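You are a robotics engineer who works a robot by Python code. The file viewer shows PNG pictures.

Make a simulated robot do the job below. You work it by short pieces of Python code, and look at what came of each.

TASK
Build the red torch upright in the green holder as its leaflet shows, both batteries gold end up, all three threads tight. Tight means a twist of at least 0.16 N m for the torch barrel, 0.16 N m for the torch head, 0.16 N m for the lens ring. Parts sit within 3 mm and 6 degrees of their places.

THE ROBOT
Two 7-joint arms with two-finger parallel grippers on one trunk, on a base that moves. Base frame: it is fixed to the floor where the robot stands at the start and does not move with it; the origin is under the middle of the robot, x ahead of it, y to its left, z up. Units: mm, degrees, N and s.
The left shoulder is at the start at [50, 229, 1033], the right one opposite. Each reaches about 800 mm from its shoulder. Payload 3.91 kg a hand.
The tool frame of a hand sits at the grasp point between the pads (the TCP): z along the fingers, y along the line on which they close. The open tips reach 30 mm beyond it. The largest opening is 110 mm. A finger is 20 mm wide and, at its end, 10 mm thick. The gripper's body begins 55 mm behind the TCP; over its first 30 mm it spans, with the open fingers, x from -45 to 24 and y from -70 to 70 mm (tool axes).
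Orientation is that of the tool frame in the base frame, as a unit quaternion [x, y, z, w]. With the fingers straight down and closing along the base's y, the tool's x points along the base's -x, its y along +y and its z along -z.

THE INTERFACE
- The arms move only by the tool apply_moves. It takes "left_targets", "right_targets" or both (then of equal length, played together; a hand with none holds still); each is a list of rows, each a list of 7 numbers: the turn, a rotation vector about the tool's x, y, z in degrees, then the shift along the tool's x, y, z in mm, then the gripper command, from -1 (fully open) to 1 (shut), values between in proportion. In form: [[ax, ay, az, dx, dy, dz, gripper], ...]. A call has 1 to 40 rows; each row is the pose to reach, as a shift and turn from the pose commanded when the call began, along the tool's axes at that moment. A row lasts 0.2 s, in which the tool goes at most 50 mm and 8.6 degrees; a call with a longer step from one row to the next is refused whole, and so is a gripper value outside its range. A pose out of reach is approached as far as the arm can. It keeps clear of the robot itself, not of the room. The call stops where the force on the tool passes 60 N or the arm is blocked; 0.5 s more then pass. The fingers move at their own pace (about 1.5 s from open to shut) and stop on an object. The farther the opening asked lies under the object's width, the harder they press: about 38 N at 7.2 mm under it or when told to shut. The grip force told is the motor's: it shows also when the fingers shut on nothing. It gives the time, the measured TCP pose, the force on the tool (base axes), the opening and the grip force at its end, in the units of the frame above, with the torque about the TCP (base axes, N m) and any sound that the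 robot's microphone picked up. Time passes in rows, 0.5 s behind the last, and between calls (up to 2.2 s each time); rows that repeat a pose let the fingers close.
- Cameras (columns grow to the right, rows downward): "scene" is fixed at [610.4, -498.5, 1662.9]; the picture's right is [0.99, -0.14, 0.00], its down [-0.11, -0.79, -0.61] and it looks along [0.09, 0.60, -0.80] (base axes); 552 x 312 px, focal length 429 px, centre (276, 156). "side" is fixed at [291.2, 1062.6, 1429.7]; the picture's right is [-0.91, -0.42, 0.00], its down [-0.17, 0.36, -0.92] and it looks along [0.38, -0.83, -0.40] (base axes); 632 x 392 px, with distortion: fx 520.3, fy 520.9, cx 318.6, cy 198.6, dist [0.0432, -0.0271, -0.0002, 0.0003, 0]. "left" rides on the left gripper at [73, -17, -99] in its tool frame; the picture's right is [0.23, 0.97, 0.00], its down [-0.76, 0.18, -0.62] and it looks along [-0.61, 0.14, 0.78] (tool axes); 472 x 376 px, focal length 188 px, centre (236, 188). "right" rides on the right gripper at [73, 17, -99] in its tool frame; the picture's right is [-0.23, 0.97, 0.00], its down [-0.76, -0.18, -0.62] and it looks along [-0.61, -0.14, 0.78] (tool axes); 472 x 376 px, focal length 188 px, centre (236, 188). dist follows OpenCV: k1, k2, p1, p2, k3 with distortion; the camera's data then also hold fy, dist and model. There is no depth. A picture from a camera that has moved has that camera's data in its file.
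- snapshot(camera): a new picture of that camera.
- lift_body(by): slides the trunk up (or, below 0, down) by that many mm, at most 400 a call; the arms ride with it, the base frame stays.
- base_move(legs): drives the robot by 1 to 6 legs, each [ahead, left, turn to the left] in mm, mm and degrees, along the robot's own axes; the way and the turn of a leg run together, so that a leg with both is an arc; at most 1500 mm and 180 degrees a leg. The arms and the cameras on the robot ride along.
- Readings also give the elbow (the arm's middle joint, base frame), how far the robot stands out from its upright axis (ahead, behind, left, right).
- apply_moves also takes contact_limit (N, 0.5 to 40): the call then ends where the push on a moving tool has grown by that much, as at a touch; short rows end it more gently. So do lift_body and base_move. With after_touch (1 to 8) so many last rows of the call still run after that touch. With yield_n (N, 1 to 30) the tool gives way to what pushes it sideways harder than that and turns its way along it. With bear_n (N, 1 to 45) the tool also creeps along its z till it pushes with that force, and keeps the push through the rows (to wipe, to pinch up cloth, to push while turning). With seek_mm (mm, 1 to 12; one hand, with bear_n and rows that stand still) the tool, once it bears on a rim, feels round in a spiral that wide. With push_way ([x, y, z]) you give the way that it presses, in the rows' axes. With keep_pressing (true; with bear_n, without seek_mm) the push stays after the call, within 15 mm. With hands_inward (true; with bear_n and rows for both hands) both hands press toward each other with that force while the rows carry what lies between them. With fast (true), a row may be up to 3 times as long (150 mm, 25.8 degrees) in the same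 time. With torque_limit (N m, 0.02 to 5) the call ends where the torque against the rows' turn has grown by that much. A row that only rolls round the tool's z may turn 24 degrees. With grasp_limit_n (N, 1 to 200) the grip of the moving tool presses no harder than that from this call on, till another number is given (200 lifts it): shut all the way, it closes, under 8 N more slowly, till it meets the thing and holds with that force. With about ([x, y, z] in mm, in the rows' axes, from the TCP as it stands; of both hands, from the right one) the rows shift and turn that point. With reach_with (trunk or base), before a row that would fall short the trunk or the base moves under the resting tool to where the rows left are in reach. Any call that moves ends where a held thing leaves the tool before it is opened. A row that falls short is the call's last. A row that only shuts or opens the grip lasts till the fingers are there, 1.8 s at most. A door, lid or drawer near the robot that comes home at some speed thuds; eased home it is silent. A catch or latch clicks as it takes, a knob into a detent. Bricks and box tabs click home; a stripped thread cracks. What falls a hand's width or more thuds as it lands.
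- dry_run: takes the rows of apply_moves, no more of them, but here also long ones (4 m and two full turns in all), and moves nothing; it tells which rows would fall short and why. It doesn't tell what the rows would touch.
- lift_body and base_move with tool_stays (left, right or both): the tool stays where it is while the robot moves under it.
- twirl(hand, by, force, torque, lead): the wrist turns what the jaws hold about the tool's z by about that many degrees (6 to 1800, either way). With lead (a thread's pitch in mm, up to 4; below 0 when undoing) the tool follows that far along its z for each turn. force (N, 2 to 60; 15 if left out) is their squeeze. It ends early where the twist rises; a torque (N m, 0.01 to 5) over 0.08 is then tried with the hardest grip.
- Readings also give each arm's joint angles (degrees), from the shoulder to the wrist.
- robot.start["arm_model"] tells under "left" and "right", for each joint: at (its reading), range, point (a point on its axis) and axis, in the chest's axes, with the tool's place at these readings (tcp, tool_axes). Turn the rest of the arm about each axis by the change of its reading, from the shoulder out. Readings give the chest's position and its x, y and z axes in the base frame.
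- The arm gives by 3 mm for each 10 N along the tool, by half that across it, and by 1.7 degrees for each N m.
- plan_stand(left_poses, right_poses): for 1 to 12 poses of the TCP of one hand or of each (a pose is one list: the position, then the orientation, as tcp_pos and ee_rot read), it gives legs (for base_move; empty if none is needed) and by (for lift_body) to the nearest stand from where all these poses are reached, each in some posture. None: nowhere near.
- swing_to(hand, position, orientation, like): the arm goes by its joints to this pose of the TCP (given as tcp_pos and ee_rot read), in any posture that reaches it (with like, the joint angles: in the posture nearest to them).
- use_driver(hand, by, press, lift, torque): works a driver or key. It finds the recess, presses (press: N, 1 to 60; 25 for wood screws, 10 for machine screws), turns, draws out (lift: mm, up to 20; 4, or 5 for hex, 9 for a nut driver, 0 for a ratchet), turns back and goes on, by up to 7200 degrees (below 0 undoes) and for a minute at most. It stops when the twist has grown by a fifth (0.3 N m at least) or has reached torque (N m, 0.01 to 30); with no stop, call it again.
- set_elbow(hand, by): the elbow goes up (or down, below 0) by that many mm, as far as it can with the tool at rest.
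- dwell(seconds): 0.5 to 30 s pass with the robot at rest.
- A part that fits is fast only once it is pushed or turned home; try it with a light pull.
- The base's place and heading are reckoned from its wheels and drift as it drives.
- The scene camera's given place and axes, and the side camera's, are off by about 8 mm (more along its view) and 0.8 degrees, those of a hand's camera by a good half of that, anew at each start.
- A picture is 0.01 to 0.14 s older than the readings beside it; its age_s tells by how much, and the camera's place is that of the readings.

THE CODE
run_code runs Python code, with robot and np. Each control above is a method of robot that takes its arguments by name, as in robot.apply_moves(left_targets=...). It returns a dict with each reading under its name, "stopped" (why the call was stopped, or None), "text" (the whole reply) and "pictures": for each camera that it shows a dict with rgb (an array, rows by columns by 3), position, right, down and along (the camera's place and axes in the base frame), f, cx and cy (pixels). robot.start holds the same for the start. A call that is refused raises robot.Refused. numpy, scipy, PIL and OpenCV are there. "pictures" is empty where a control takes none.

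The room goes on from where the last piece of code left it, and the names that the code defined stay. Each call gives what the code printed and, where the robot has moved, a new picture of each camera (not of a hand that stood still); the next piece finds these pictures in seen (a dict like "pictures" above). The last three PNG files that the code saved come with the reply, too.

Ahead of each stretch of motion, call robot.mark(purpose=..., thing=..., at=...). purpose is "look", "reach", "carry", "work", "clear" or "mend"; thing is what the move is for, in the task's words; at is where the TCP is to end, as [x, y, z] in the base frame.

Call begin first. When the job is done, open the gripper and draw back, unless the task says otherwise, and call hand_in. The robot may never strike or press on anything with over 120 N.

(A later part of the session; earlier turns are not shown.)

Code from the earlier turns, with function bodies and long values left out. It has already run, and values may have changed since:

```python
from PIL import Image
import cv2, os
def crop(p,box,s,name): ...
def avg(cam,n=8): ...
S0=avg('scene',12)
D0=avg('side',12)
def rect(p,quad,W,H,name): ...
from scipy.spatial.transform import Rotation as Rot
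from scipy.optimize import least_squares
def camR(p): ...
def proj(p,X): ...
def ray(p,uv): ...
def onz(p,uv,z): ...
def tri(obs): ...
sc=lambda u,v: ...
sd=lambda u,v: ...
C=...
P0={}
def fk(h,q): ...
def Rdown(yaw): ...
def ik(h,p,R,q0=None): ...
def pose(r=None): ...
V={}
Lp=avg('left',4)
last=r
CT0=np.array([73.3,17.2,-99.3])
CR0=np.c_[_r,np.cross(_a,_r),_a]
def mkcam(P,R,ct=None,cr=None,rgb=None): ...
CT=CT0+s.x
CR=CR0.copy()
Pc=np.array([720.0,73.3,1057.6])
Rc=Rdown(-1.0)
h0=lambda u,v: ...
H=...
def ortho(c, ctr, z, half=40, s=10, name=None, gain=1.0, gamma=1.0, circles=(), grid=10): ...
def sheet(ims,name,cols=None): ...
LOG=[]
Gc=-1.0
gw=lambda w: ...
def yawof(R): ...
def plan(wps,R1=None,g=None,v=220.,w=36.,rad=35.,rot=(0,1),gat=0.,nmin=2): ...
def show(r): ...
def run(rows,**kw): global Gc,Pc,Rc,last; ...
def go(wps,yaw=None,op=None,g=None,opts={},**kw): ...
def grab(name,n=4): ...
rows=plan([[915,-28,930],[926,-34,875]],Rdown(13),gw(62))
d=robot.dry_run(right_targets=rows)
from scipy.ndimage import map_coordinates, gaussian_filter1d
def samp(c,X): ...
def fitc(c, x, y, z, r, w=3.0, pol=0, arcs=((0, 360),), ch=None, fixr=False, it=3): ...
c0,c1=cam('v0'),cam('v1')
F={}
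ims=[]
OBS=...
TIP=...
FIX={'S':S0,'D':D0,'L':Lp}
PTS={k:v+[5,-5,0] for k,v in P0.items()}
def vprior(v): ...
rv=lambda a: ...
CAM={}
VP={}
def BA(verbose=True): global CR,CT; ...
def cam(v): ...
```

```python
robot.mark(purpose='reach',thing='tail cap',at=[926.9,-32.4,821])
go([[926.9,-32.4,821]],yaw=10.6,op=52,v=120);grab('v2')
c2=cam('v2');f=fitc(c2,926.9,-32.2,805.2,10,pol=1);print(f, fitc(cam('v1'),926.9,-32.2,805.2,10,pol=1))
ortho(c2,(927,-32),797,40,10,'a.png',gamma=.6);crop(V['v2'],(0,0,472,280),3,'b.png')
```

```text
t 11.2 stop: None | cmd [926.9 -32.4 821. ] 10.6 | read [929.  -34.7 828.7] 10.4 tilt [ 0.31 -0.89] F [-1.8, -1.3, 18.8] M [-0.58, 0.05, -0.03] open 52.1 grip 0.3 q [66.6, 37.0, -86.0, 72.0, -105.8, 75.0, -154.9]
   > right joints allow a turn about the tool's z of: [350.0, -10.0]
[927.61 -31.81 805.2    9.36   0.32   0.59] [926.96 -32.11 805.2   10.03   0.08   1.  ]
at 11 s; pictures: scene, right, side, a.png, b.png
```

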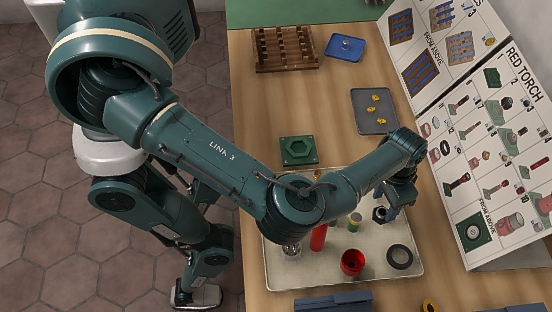

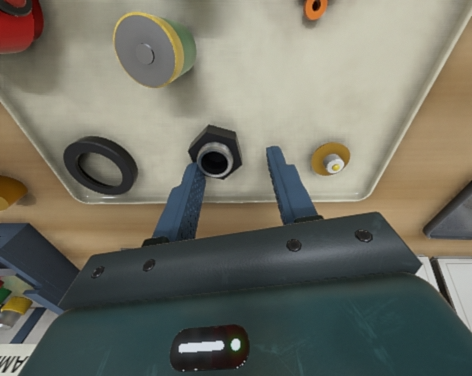

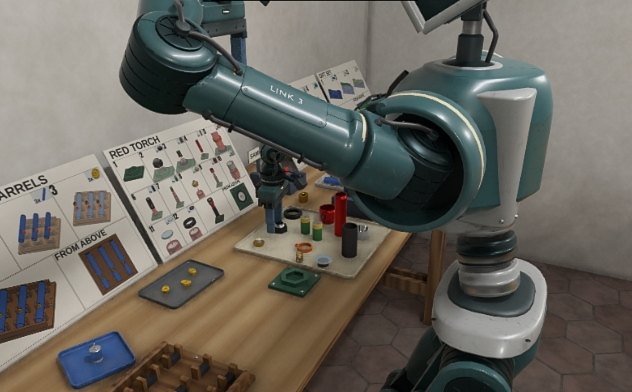

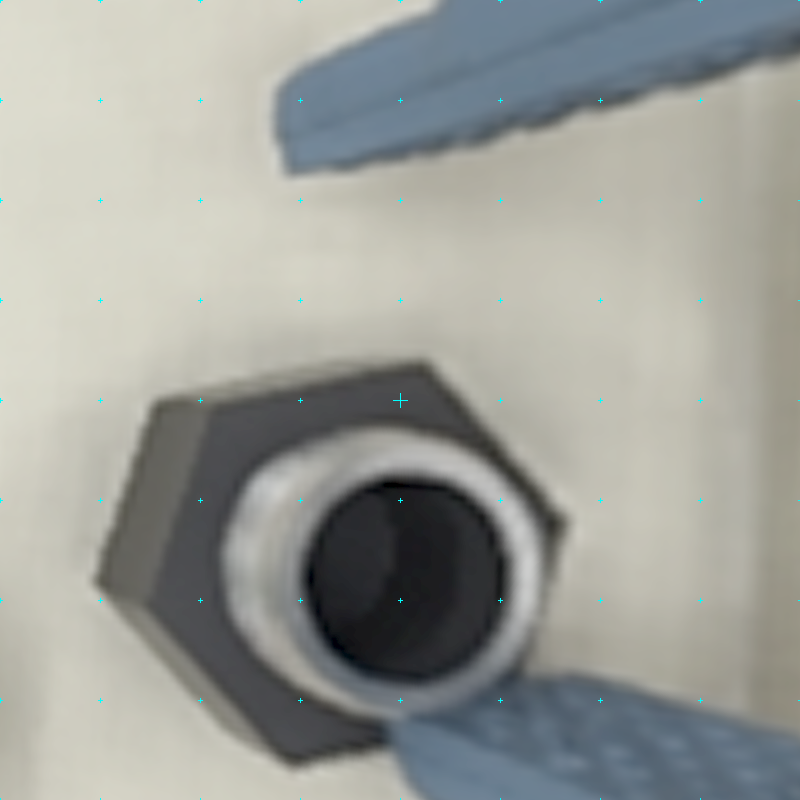

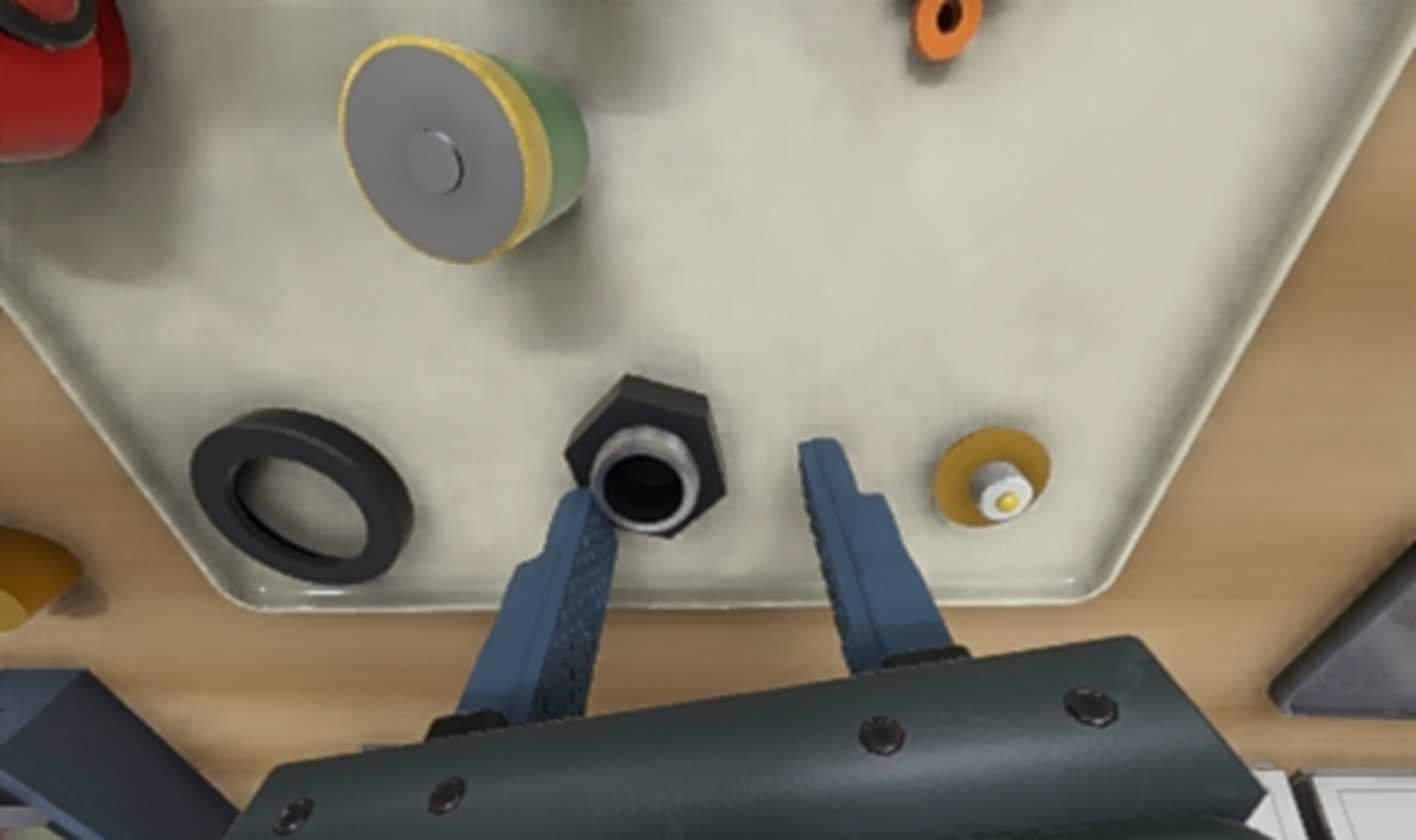

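```python
print(V['v1']['r']['text']);print(last['text'])
for k,uv in {'lamp':(1006/3,498/3),'bat2':(433/3,158/3),'cap':(644/3,488/3),'ring':(297/3,510/3)}.items(): print(k,onz(c2,uv,PTS[k][2])-PTS[k])
S1=avg('scene',3);D1=avg('side',3)
up=lambda p,b,s:np.array(Image.fromarray(p['rgb']).crop(b).resize(((b[2]-b[0])*s,(b[3]-b[1])*s),Image.LANCZOS))
sheet([up(S0,(250,125,435,300),4),up(S1,(250,125,435,300),4),up(D0,(225,180,400,305),4),up(D1,(225,180,400,305),4)],'a.png',2)
```

```text
time_s: 9.9
left_tcp_pos: [789.9, 373.1, 1289.3]
left_ee_rot: [0.008, 1.0, 0.0, 0.001]
left_force: [0.3, -0.4, -0.3]
left_moment: [-0.02, 0.0, 0.01]
left_opening: 110.1
left_finger_force: 0.1
left_joint angles: [121.2, 36.8, -78.9, 95.6, -59.7, 115.2, -111.7]
left_elbow: [675.9, 618.5, 1343.1]
right_tcp_pos: [926.0, -33.1, 875.6]
right_ee_rot: [-0.114, 0.993, -0.002, -0.002]
right_force: [0.6, -0.1, 0.6]
right_moment: [-0.04, 0.02, 0.04]
right_opening: 61.7
right_finger_force: 0.1
right_joint angles: [70.5, 40.1, -84.5, 77.7, -103.0, 80.2, -156.0]
right_elbow: [681.1, -194.4, 1126.6]
right joints allow a turn about the tool's z of: [330.0, -10.0]
trunk travel left (down, up): [-424.0, 79.0]
robot x, y, heading: [395.1, 221.4, -1.1]
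stands out: [578.0, 295.0, 466.0, 478.0]
chest position: [400.8, 222.5, 1204.3]
chest axes: [[0.9999, -0.0168, -0.0001], [0.0168, 0.9999, 0.0], [0.0001, 0.0, 1.0]]
time_s: 11.2
left_tcp_pos: [788.7, 372.6, 1288.8]
left_ee_rot: [0.008, 1.0, -0.001, 0.002]
left_force: [-0.5, 0.3, 0.1]
left_moment: [0.0, -0.01, 0.06]
left_opening: 110.1
left_finger_force: 0.0
left_joint angles: [121.1, 36.9, -78.9, 95.7, -59.7, 115.1, -111.7]
left_elbow: [675.9, 618.5, 1343.1]
right_tcp_pos: [929.0, -34.7, 828.7]
right_ee_rot: [-0.091, 0.996, -0.008, 0.002]
right_force: [-1.8, -1.3, 18.8]
right_moment: [-0.58, 0.05, -0.03]
right_opening: 52.1
right_finger_force: 0.3
right_joint angles: [66.6, 37.0, -86.0, 72.0, -105.8, 75.0, -154.9]
right_elbow: [679.9, -182.0, 1103.1]
right joints allow a turn about the tool's z of: [350.0, -10.0]
trunk travel left (down, up): [-424.0, 79.0]
robot x, y, heading: [395.1, 221.4, -1.1]
stands out: [579.0, 295.0, 467.0, 463.0]
chest position: [399.4, 224.7, 1203.8]
chest axes: [[0.9999, -0.0169, 0.0017], [0.0169, 0.9999, -0.0007], [-0.0017, 0.0008, 1.0]]
lamp [-1.39 -0.91  0.  ]
bat2 [-0.97 -1.55  0.  ]
cap [ -4.97 -16.2    0.  ]
ring [-2.3  -0.01  0.  ]
at 11 s; pictures: a.png
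```

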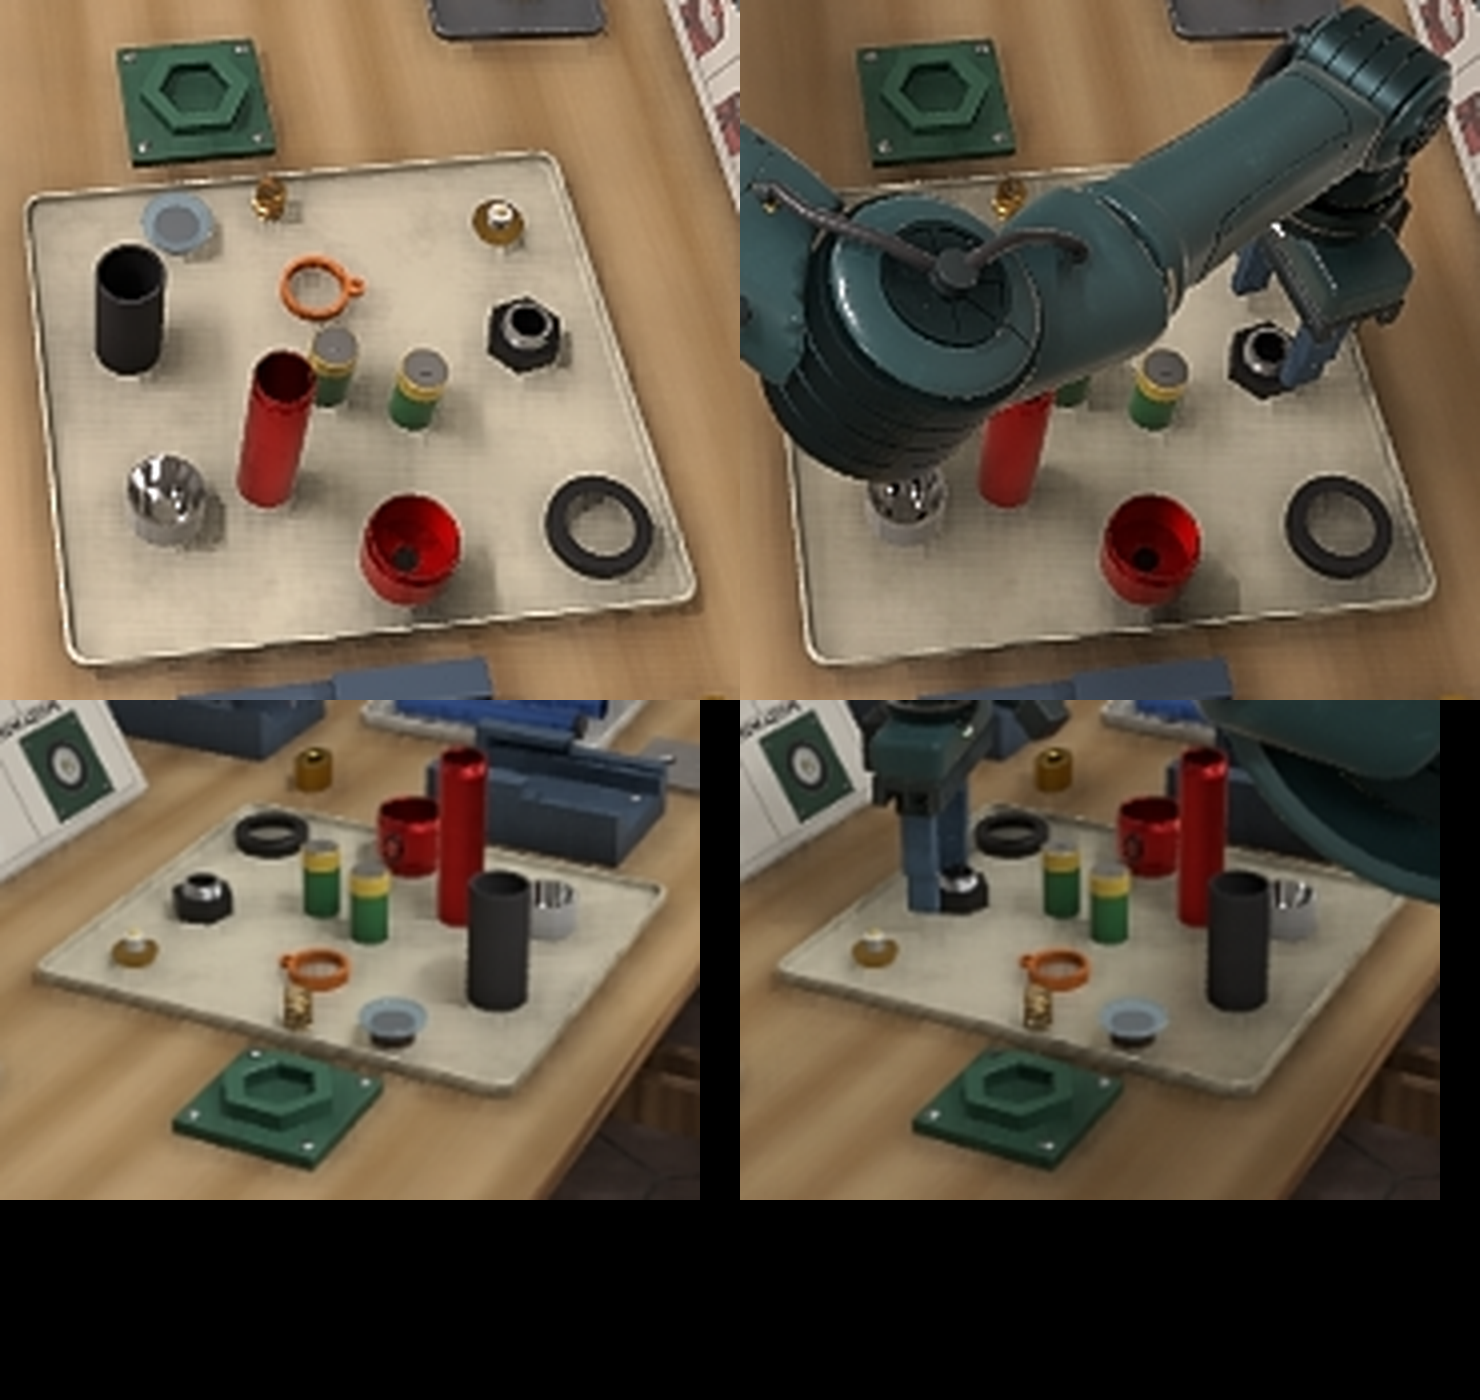

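```python
def addc(name,v,f,sig=.3):
    global OBS
    OBS=[o for o in OBS if not(o[0]==name and o[1]==v)]+[(name,v,proj(cam(v),f[:3])[0],sig)];PTS.setdefault(name,np.array(f[:3]))
ims=[]
for v in('v1','v2'):
    c=cam(v)
    f=fitc(c,854,-66,830.3,12.3,pol=1,ch=[.5,.5,-1],w=2);print(v,'bat2',f);addc('bat2',v,f);ims.append(ortho(c,f[:2],f[2],30,6,gamma=.7,circles=[(f[0],f[1],f[3])]))
    f=fitc(c,933,45.5,790,15.2,pol=1,ch=[0,0,1],w=2);print(v,'lampd',f);addc('lampd',v,f);ims.append(ortho(c,f[:2],f[2],30,6,gamma=.7,circles=[(f[0],f[1],f[3])]))
    f=fitc(c,934,-149.4,793,26.5,pol=1,arcs=((-140,30),),w=3);print(v,'ring',f);addc('ring',v,f,.5);ims.append(ortho(c,f[:2],f[2],30,6,gamma=.7,circles=[(f[0],f[1],f[3])]))
sheet(ims,'a.png',3)
TIP+=[(1,26.05,(799/3,441/3))]
BA()
f=fitc(cam('v2'),923,-48,805.5,10,pol=1);print(f);ortho(cam('v2'),f[:2],798,40,10,'b.png',gamma=.6);
```

```text
v1 bat2 [854.15 -66.4  830.3   11.88   0.04   1.  ]
v1 lampd [933.24  45.53 790.    15.3    0.28   1.  ]
v1 ring [ 934.56 -149.02  793.     27.35    0.07    1.  ]
v2 bat2 [853.78 -66.8  830.3   11.97   0.04   1.  ]
v2 lampd [932.97  45.25 790.    15.11   0.28   0.91]
v2 ring [ 933.72 -148.98  793.     27.09    0.09    0.98]
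barrel [764.74 -97.51 899.33] [0.83 1.13 1.67]
bat1 [809.17 -46.41 830.26] [0.77 0.9  1.64]
bat2 [854.05 -66.52 830.49] [0.41 0.6  1.5 ]
cap [926.69 -32.46 805.4 ] [0.84 0.46 1.69]
head [ 826.35 -157.    825.62] [1.07 1.25 1.96]
hex [768.52 163.16 798.51] [0.91 0.89 1.94]
lamp [933.34  45.46 799.53] [0.81 0.66 1.53]
lampd [932.82  44.88 790.59] [2.28 2.04 4.16]
lens [741.93  65.91 796.2 ] [0.77 0.82 1.82]
oring [815.39  15.82 790.23] [0.79 0.82 1.76]
refl [ 707.29 -107.34  807.91] [0.8  1.15 1.9 ]
ring [ 934.57 -149.64  792.34] [0.89 1.08 1.52]
s1 [733.42 200.2  788.67] [0.92 1.   2.  ]
s2 [805.9  198.7  788.23] [0.99 0.96 1.95]
s3 [803.81 126.69 788.39] [0.92 0.85 1.86]
s4 [731.81 128.01 788.83] [0.83 0.88 1.97]
sleeve [702.52  -6.31 861.79] [0.71 0.93 1.88]
spring [799.67  75.69 805.82] [0.93 0.83 1.81]
cam [ 2.42  1.43  1.95 -0.22  0.04 -0.13 -1.19 -0.15] [0.48 0.48 0.67 0.16 0.19 0.13 0.15 0.51] rms 0.5544770057357031
S [  8.47   9.71 -17.74  -0.29  -0.2    0.47] 0.42
D [10.05  1.64  4.55  0.03  0.21 -0.14] 0.47
L [ 1.7   1.06 -3.92  0.52 -0.3   0.18] 0.59
v0 [-0.1   0.01  0.1  -0.01  0.    0.02] 0.46
v1 [-0.12 -0.2  -0.03 -0.    0.01 -0.01] 0.14
v2 [ 0.17  0.15  0.   -0.01 -0.01  0.01] 0.16
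[922.88 -48.39 805.5   10.04   0.04   1.  ]
at 11 s; pictures: a.png, b.png
```

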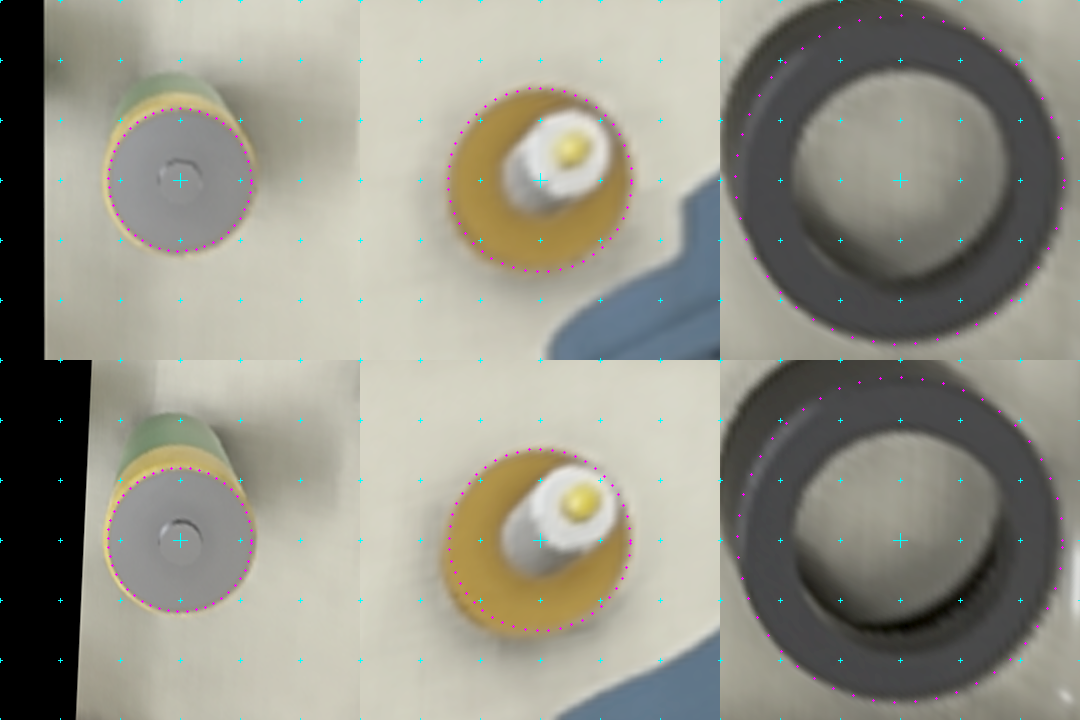

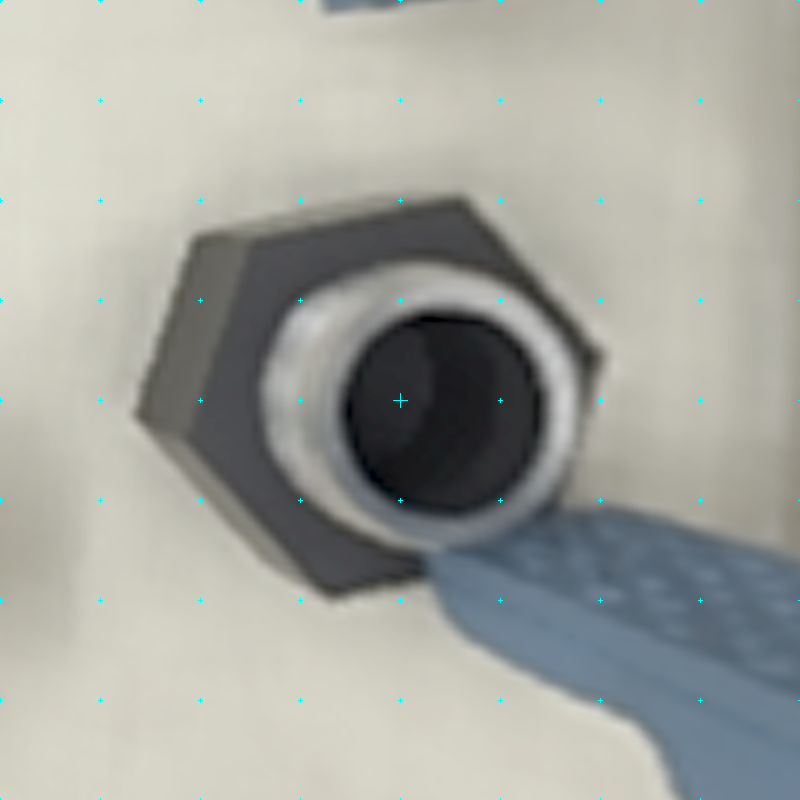

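```python
robot.mark(purpose='mend',thing='tail cap',at=[922.7,-48.2,822])
go([[926.9,-32.4,835],[922.7,-48.2,834]],yaw=11.2,v=80,rad=5);grab('v3')
f=fitc(cam('v3'),923,-48,805.5,10,pol=1);print(f)
if np.hypot(f[0]-922.7,f[1]+48.2)<2 and f[4]<.15:
    go([[922.7,-48.2,822]],v=25,opts=dict(contact_limit=4));grab('v4')
    print(fitc(cam('v4'),923,-48,805.5,10,pol=1))
    crop(V['v4'],(136,90,336,240),5,'a.png')
```

```text
t 12.1 stop: None | cmd [922.7 -48.2 834. ] 11.2 | read [921.3 -48.2 834.4] 11.0 tilt [ 0.13 -0.1 ] F [-0.2, -0.2, -0.5] M [0.01, 0.0, -0.01] open 51.7 grip 0.0 q [66.6, 40.6, -85.4, 74.9, -104.7, 75.0, -156.4]
   > right joints allow a turn about the tool's z of: [350.0, -10.0]
[922.28 -49.02 805.5   12.15   0.3    0.78]
at 12 s; pictures: scene, right, side
```

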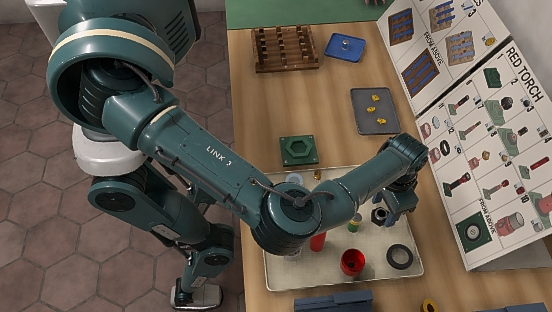

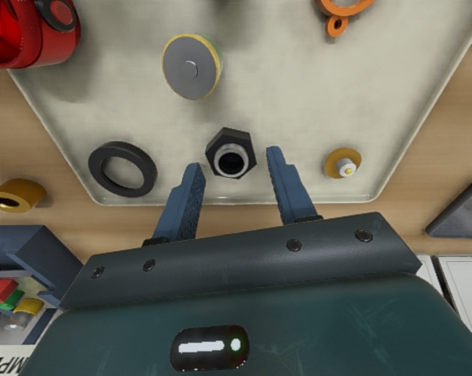

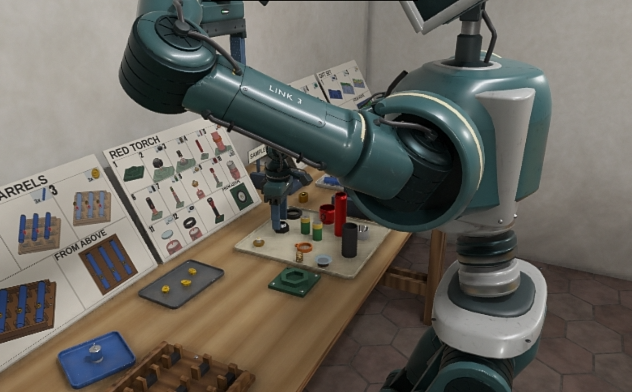

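```python
_samp=samp
def samp(c,X,log=True):
    I=_samp(c,X);return 60*np.log(np.clip(I,0,255)+25) if log else I
print(fitc(cam('v3'),923,-48,805.5,10,pol=1,w=2))
ortho(cam('v3'),(922.7,-48.2),805.5,40,10,'a.png',gamma=.6,circles=[(922.7,-48.2,10)]);
```

```text
[924.13 -48.42 805.5   10.17   0.3    0.69]
at 12 s; pictures: a.png
```

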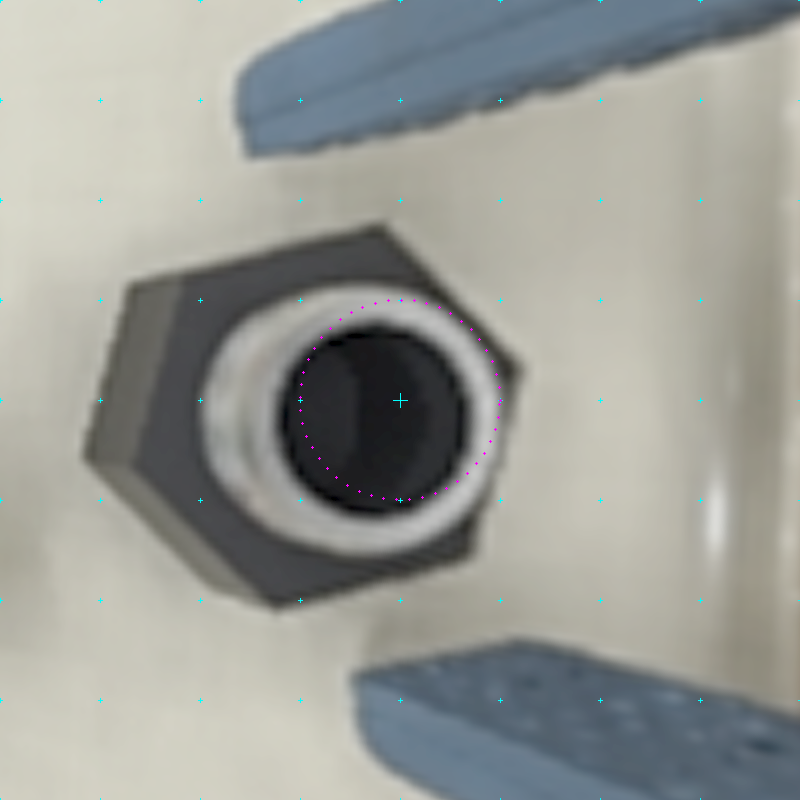

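```python
samp=_samp
def findc(c,x,y,z,r,pol=0,arcs=((0,360),),ch=None,rng=8,w=1.5,fixr=False):
    s=3;half=int(r+rng+4);im=ortho(c,(x,y),z,half,s,grid=0).astype(float)
    gx=cv2.Sobel(im,cv2.CV_64F,1,0,ksize=3);gy=-cv2.Sobel(im,cv2.CV_64F,0,1,ksize=3)
    th=np.radians(np.concatenate([np.arange(a,b,5) for a,b in arcs]));m=int(rng*s);sc_=np.zeros((2*m+1,2*m+1))
    for t in th:
        i=int((half-r*np.sin(t))*s);j=int((half+r*np.cos(t))*s)
        G=gx[i-m:i+m+1,j-m:j+m+1]*np.cos(t)+gy[i-m:i+m+1,j-m:j+m+1]*np.sin(t)
        g=np.linalg.norm(G,axis=2) if pol==0 else pol*(G@np.array(ch if ch is not None else [.3,.59,.11]))
        sc_+=np.sign(g)*np.sqrt(abs(g))
    i,j=np.unravel_index(sc_.argmax(),sc_.shape)
    return fitc(c,x+(j-m)/s,y-(i-m)/s,z,r,w=w,pol=pol,arcs=arcs,ch=ch,fixr=fixr)
f=findc(cam('v3'),923,-48,805.5,10,pol=1);print(f)
robot.mark(purpose='reach',thing='tail cap',at=[f[0],f[1],822])
r=go([[f[0],f[1],822]],yaw=13.8,v=25,opts=dict(contact_limit=4));grab('v4')
f4=findc(cam('v4'),f[0],f[1],805.5,10,pol=1);print(f4)
def grip(n=200,g=1.0): return run([[0,0,0,0,0,0,g]],grasp_limit_n=n)
if not r['stopped'] and np.hypot(*(f4-f)[:2])<1.5:
    grip(25);grab('v5');print(findc(cam('v5'),f[0],f[1],805.5,10,pol=1))
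    crop(V['v5'],(136,90,336,240),5,'a.png')
```

```text
[920.16 -50.29 805.5   10.04   0.08   1.  ]
t 13.3 stop: None | cmd [920.16 -50.29 822.  ] 13.8 | read [917.7 -50.4 823.1] 13.8 tilt [0. 0.] F [-0.5, -0.3, 0.3] M [-0.03, -0.04, 0.0] open 51.7 grip 0.0 q [65.5, 40.3, -85.9, 73.9, -105.0, 73.6, -159.6]
   > right joints allow a turn about the tool's z of: [340.0, -10.0]
[919.7  -50.69 805.5   10.06   0.04   1.  ]
t 14.4 stop: None | cmd [920.16 -50.29 822.  ] 13.8 | read [917.8 -50.1 823.1] 13.8 tilt [0. 0.] F [0.3, -0.6, 0.0] M [0.0, 0.02, -0.02] open 37.2 grip 22.2 q [65.6, 40.3, -85.9, 73.9, -105.0, 73.6, -159.6]
   > right joints allow a turn about the tool's z of: [340.0, -10.0]
[919.57 -50.68 805.5   10.06   0.04   1.  ]
at 14 s; pictures: scene, right, side, a.png
```

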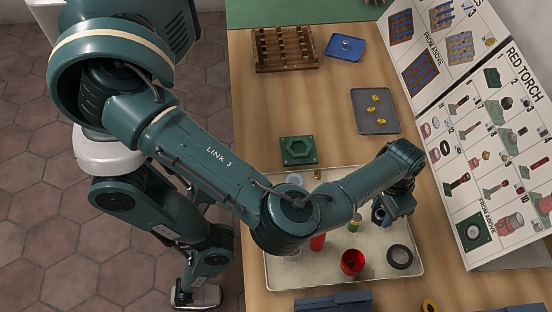

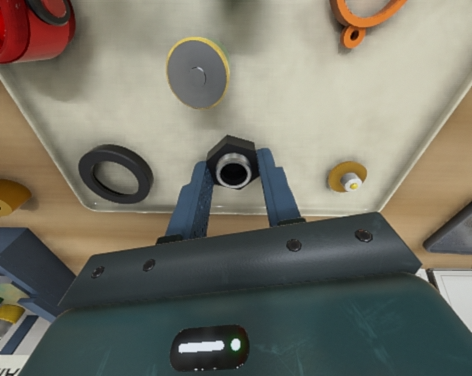

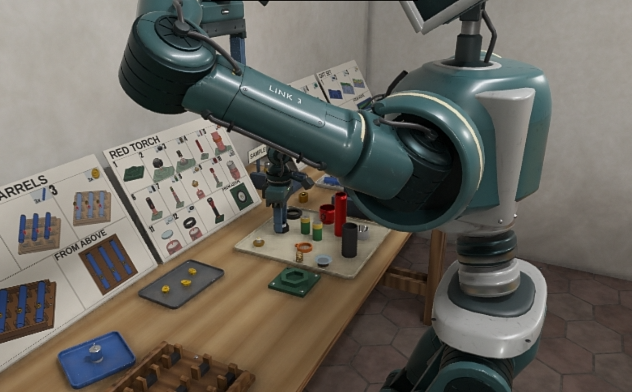

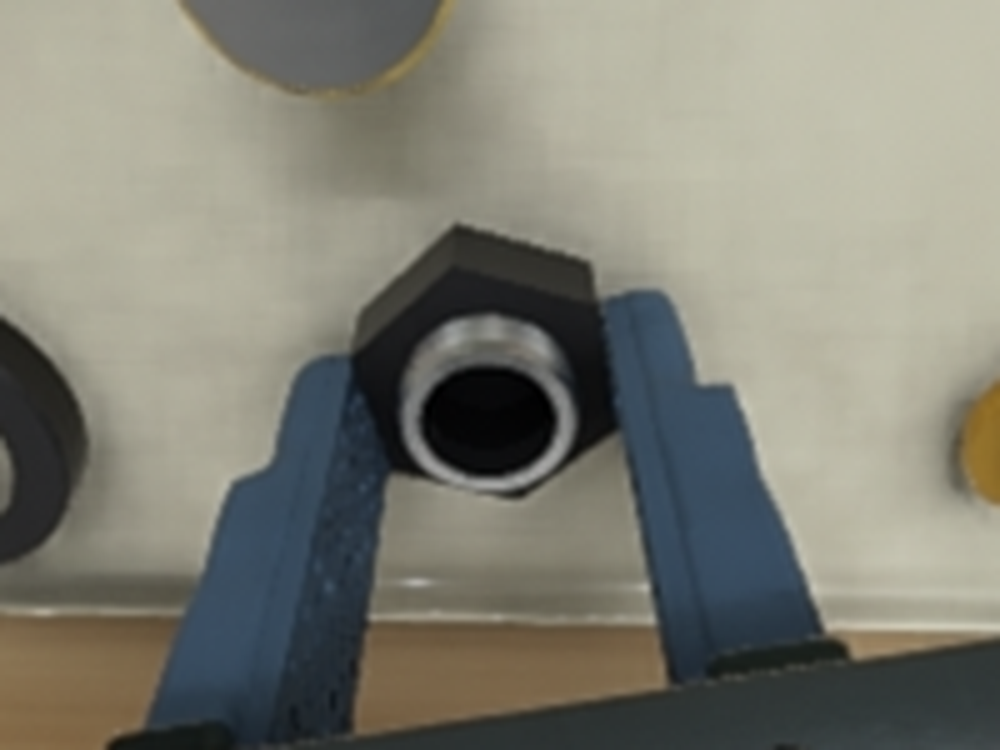

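```python
robot.mark(purpose='carry',thing='tail cap',at=[768.7,163.4,858])
go([[Pc[0],Pc[1],885],[790,150,885],[768.7,163.4,858]],yaw=-1.2);grab('v6')
def fkr(r):
    a,b,_=fk('right',r['right_joint angles']);M=np.array(r['chest axes']).T;return M@a+r['chest position'],M@b
for v in V:
    p=V[v];R2=camR(p)@CR0.T;P2=p['position']-R2@CT0
    if 'r' not in p: continue
    Pf,Rf=fkr(p['r'])
    print(v,'read',p['tcp']-p['Pc'],'cam',P2-p['Pc'],'fk',Pf-p['Pc'],[Rot.from_matrix(R@p['Rc'].T).as_rotvec(degrees=True) for R in(p['Rt'],R2,Rf)])
    if v!='v6': c=mkcam(p['Pc'],p['Rc'],rgb=p['rgb']);print('    ',findc(c,854,-66,830.5,11.9,pol=1,ch=[.5,.5,-1])[:4],findc(c,934,-149.4,793,27,pol=1,arcs=((-140,30),),fixr=True)[:4])
crop(V['v6'],(136,60,336,210),5,'a.png');ortho(cam('v6'),(768.7,163.4),798.5,50,9,'b.png',gamma=.7);
```

```text
t 16.8 stop: None | cmd [768.7 163.4 858. ] -1.2 | read [765.2 163.7 857.8] -1.1 tilt [0.12 0.34] F [-0.2, 0.2, -0.8] M [0.0, -0.04, 0.01] open 37.1 grip 21.6 q [64.3, 26.1, -90.9, 107.5, -115.8, 85.2, -97.2]
   > right joints allow a turn about the tool's z of: [290.0, -80.0]
v1 read [0.  0.9 0.6] cam [ 0.27  0.21 -0.02] fk [-0.23  0.09  0.54] [array([-0.25,  0.2 ,  0.1 ]), array([-0.09,  0.24,  0.1 ]), array([-0.09,  0.3 ,  0.06])]
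     [854.21 -66.32 830.5   11.83] [ 934.68 -149.34  793.     27.  ]
v2 read [ 2.1 -2.3  7.7] cam [ 0.64 -0.58  8.58] fk [1.99 0.44 7.93] [array([-0.89, -0.31, -0.16]), array([-0.9 , -0.31, -0.07]), array([-0.93, -0.36, -0.08])]
     [852.92 -63.32 830.5   12.11] [ 926.1  -147.56  793.     27.  ]
v3 read [-1.4  0.   0.4] cam [-1.13  0.27 -0.52] fk [-1.11 -0.84  0.47] [array([-0.1 , -0.13, -0.18]), array([-0.05, -0.14, -0.16]), array([-0.01, -0.18, -0.24])]
     [855.4  -65.53 830.5   11.91] [ 935.87 -147.91  793.     27.  ]
v4 read [-2.46 -0.11  1.1 ] cam [-0.96 -1.32  0.39] fk [-1.25 -0.46 -0.11] [array([ 0.  ,  0.  , -0.02]), array([-0.01, -0.07, -0.06]), array([-0.02, -0.02, -0.06])]
     [854.93 -65.4  830.5   11.89] [ 935.36 -148.22  793.     27.  ]
v5 read [-2.36  0.19  1.1 ] cam [-0.88 -1.11  0.37] fk [-0.62 -0.47  0.67] [array([ 0.  ,  0.  , -0.02]), array([-0.01, -0.06, -0.05]), array([-0.02, -0.12, -0.06])]
     [854.74 -65.59 830.5   11.91] [ 935.13 -148.45  793.     27.  ]
v6 read [-3.5  0.3 -0.2] cam [-2.64  0.46 -0.81] fk [-4.25  0.84 -0.73] [array([ 0.34, -0.12,  0.05]), array([ 0.28, -0.22,  0.15]), array([ 0.29, -0.09,  0.05])]
at 17 s; pictures: scene, right, side, a.png, b.png
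```

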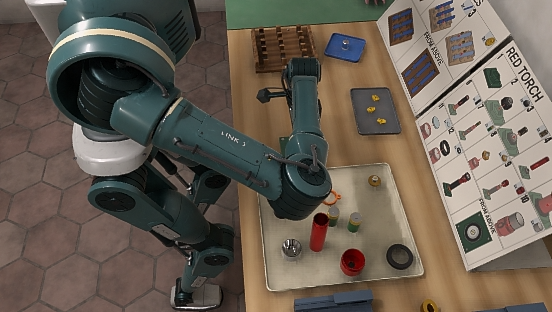

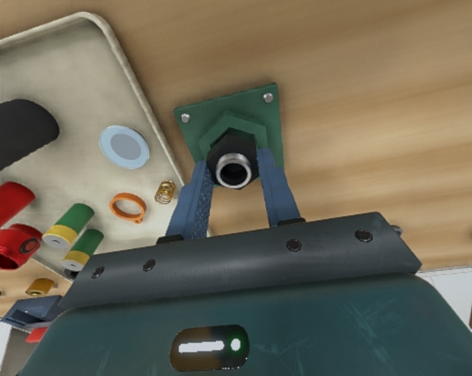

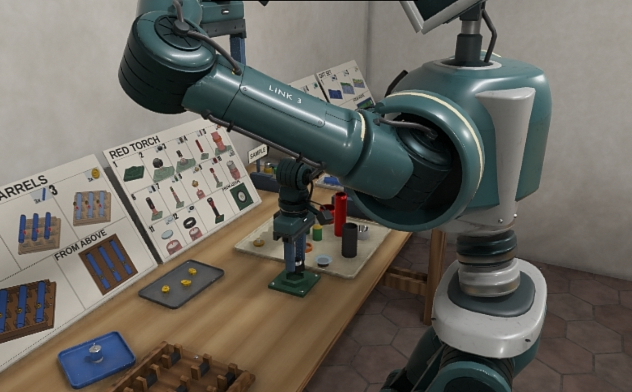

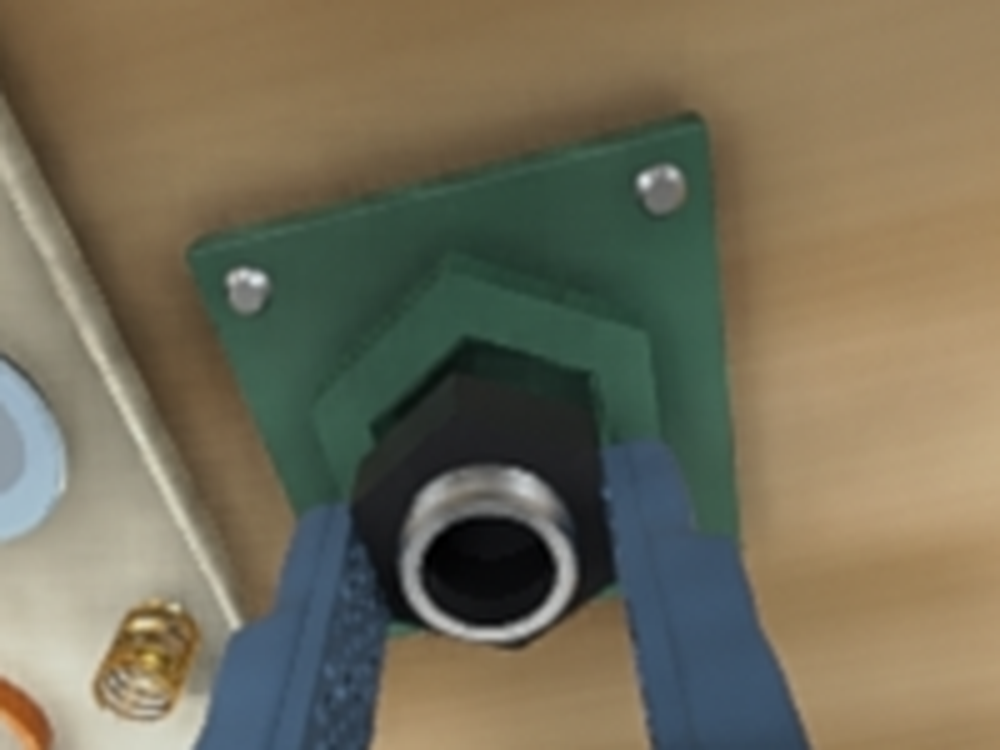

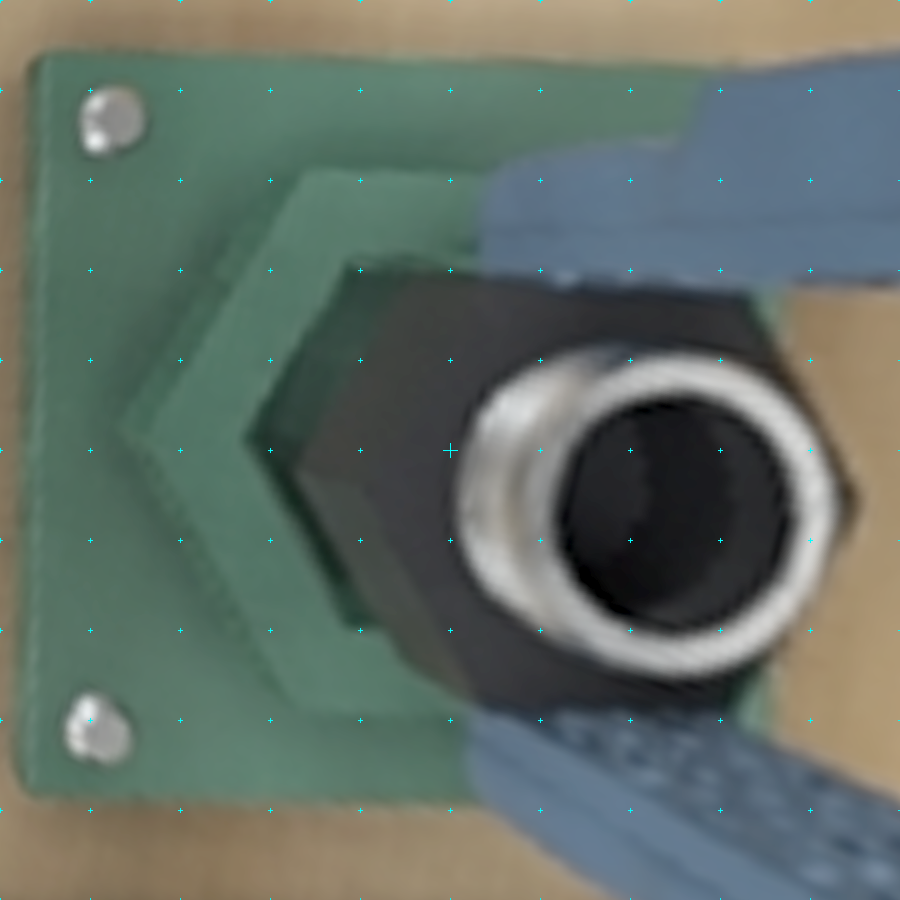

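```python
old=cam('v6')
hexuv=proj(old,[[757.8,184.2,798.5],[746.0,164.8,798.5],[757.5,144.0,798.5],[769.25,163.95,798.5]])
def vprior(v):
    p=V[v];R2=camR(p)@CR0.T;Ps=[p['tcp'],p['position']-R2@CT0];Rs=[p['Rt'],R2]
    if 'r' in p: a,b=fkr(p['r']);Ps.append(a);Rs.append(b)
    return np.mean(Ps,0),Rot.from_matrix(Rs).mean().as_matrix()
OBS+=[('hex','v6',hexuv[3],.4),('s1','v6',(136+660/5,60+191/5),.4),('s4','v6',(136+247/5,60+292/5),.4)]
for v in('v3','v4'):
    c=cam(v);addc('bat2',v,findc(c,854,-66,830.5,11.9,pol=1,ch=[.5,.5,-1]));addc('ring',v,findc(c,934,-149.4,793,27,pol=1,arcs=((-140,30),)),.5);addc('cap2',v,findc(c,920,-50,805.5,10,pol=1))
c=cam('v6');f=findc(c,742,66,796.2,21,pol=1,ch=[1,0,-1]);print(f);addc('lens','v6',f)
f=findc(c,809,-46.4,830.3,11.9,pol=1,ch=[.5,.5,-1]);print(f);addc('bat1','v6',f,.5)
BA()
def tcam(v): # picture in the frame of a tool that points down at the origin with yaw 0
    return mkcam(np.zeros(3),Rdown(0),rgb=V[v]['rgb'])
for v in('v5','v6'): print(findc(tcam(v),0,0,-16.7,10,pol=1),VP.get(v,[0])[0])
print([onz(cam('v6'),u,PTS['hex'][2]) for u in hexuv])
```

```text
[741.93  66.34 796.2   21.22   0.18   0.88]
[808.81 -45.08 830.3   12.16   0.35   0.94]
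barrel [764.73 -97.39 898.78] [0.81 0.99 1.41]
bat1 [809.28 -45.97 829.51] [0.66 0.8  1.12]
bat2 [854.   -66.22 829.95] [0.35 0.42 1.17]
cap [926.79 -31.96 805.16] [0.73 0.4  1.4 ]
cap2 [919.33 -50.98 805.79] [3.34 0.34 5.19]
head [ 826.39 -156.7   825.1 ] [1.03 1.1  1.72]
hex [768.73 164.04 798.47] [0.71 0.5  1.41]
lamp [933.41  46.13 799.53] [0.72 0.57 1.28]
lampd [933.3   45.98 789.68] [2.22 1.99 4.13]
lens [741.89  66.37 796.07] [0.53 0.67 1.18]
oring [815.49  16.39 789.92] [0.72 0.72 1.38]
refl [ 707.33 -106.96  807.23] [0.76 0.95 1.57]
ring [ 934.67 -149.16  792.27] [0.79 0.87 1.29]
s1 [733.51 200.99 788.55] [0.6  0.55 1.53]
s2 [806.03 199.52 788.24] [0.82 0.73 1.54]
s3 [803.93 127.39 788.24] [0.8  0.7  1.46]
s4 [731.95 128.89 788.45] [0.56 0.58 1.45]
sleeve [702.52  -6.07 861.3 ] [0.66 0.82 1.56]
spring [799.77  76.26 805.59] [0.84 0.74 1.44]
cam [ 2.46  0.94  1.87 -0.4   0.04 -0.17 -1.2  -0.15] [0.43 0.44 0.66 0.15 0.16 0.12 0.15 0.51] rms 0.523852953526132
S [  7.48   7.51 -19.65  -0.12  -0.28   0.49] 0.44
D [ 9.72  2.3   5.01  0.09  0.14 -0.17] 0.47
L [ 1.69  1.46 -3.54  0.57 -0.32  0.14] 0.64
v0 [-0.08  0.08  0.09  0.03 -0.01  0.  ] 0.45
v1 [-0.08  0.13 -0.07  0.01 -0.01 -0.04] 0.13
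v2 [ 0.03  0.07  0.02 -0.   -0.01  0.01] 0.13
v3 [-0.21 -0.4   0.07 -0.02  0.01  0.  ] 0.17
v4 [ 0.45  0.12 -0.06  0.02  0.02  0.  ] 0.15
v6 [-0.08 -0.1   0.02 -0.03  0.    0.01] 0.11
[  0.08  -0.32 -16.7   10.04   0.04   1.  ] 0
[  0.07  -0.33 -16.7   10.05   0.04   1.  ] [765.15 163.83 857.43]
[array([757.39, 184.34, 798.47]), array([745.58, 164.94, 798.47]), array([757.06, 144.18, 798.47]), array([768.82, 164.11, 798.47])]
at 17 s; pictures: none, as the robot has not moved
```

```python
def act(v=None):
    if v: return VP[v] if v in VP else vprior(v)
    a,b=pose();c,d=fkr(last);return (a+c)/2,Rot.from_matrix([b,d]).mean().as_matrix()
def fine(wps,yaw=None,view=None,op=None,g=None,opts={},level=True,**kw):
    P,R=act(view);E=P-Pc;y=yawof(R) if yaw is None else yaw
    R1=Rdown(y)@R.T@Rc if level else Rot.from_euler('z',y-yawof(R),degrees=True).as_matrix()@Rc
    return run(plan([np.array(w)-E for w in wps],R1,gw(op) if op is not None else g,**kw),**opts)
def screws(v,names=('s1','s4')):
    o=[]
    for k in names:
        f=findc(cam(v),*PTS[k],3.7,pol=-1,ch=[1,-1,0],rng=4,w=1.2);o.append(f);print(k,f[:2]-PTS[k][:2],f[3:])
    return o
screws('v6')
robot.mark(purpose='carry',thing='tail cap',at=[768.7,164.2,829])
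fine([[768.7,164.4,843]],yaw=-1.3,view='v6',v=50);grab('v7');print(act('v7')[0]);screws('v7')
crop(V['v7'],(136,60,336,210),5,'a.png')
```

```text
s1 [-0.05  0.36] [3.95 0.25 0.98]
s4 [-0.35  0.35] [3.9  0.16 0.98]
t 17.6 stop: None | cmd [772.25 163.97 843.57] -1.4 | read [770.3 164.  843.4] -1.3 tilt [ 0.11 -0.23] F [-0.2, 0.9, -0.9] M [0.01, -0.04, 0.0] open 37.1 grip 21.6 q [63.5, 25.4, -91.8, 104.9, -116.8, 84.0, -98.5]
   > right joints allow a turn about the tool's z of: [300.0, -80.0]
[770.37 163.74 843.23]
s1 [-0.03  0.09] [4.   0.27 1.  ]
s4 [-0.23  0.08] [4.07 0.19 1.  ]
at 18 s; pictures: scene, right, side, a.png
```

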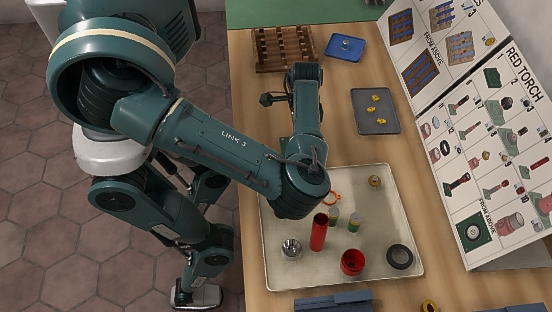

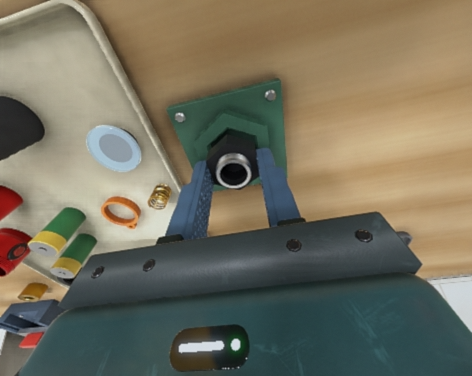

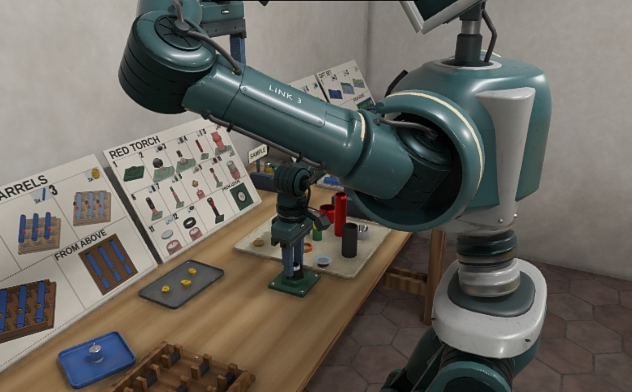

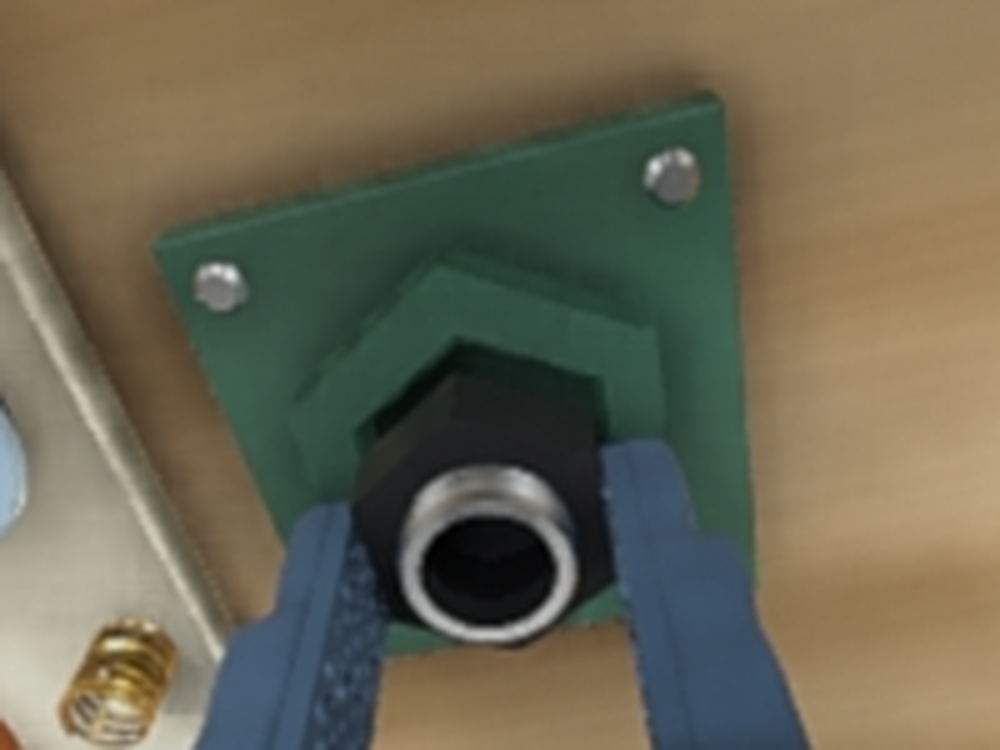

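```python
def run(rows,**kw):
    global Pc,Rc,Gc,last
    E=act()[0]-Pc
    r=robot.apply_moves(right_targets=rows,**kw);last=r;e=np.array(rows[-1]);P,R=act()
    P1=Pc+Rc@e[3:6];R1=Rc@Rot.from_rotvec(e[:3],degrees=True).as_matrix();Gc=e[6]
    if r['stopped'] or 'bear_n' in kw or 'yield_n' in kw:
        z=P[2]-.3*max(0,r['right_force'][2])
        if 'seek_mm' not in kw and 'yield_n' not in kw and np.linalg.norm((P1-P)[:2])<5: P1=np.r_[P1[:2],z]
        else: P1=np.r_[(P-E)[:2],z]
        if np.linalg.norm(e[:3])>2 and r['stopped']: R1=Rot.from_euler('z',yawof(R)-yawof(R1),degrees=True).as_matrix()@R1
    Pc,Rc=P1,R1;LOG.append((Pc.copy(),Rc.copy(),r));show(r);return r
fine([[768.7,164.5,841],[768.7,164.5,826]],view='v7',level=False,v=12,rad=1,opts=dict(contact_limit=3));grab('v8');print(act('v8')[0]);screws('v8')
crop(V['v8'],(136,60,336,210),5,'a.png')
```

```text
t 19.2 stop: stopped in row 6 (right hand): the force on the tool changed by as much as was asked; the commanded pose now lies on the row's line, as far along as the tool got | cmd [770.57 164.72 836.33] -1.4 | read [769.  165.5 836. ] -1.3 tilt [-0.   -0.23] F [0.0, -0.3, 0.0] M [0.01, 0.02, 0.01] open 37.1 grip 21.6 q [62.9, 25.0, -92.3, 104.2, -117.4, 83.3, -98.5]
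   > right joints allow a turn about the tool's z of: [300.0, -80.0]
   > stopped in row 6 (right hand): the force on the tool changed by as much as was asked; the commanded pose now lies on the row's line, as far along as the tool got
[768.84 165.21 836.15]
s1 [-0.84 -0.02] [4.02 0.22 1.  ]
s4 [-0.86  0.45] [4.11 0.2  0.92]
at 19 s; pictures: scene, right, side, a.png
```

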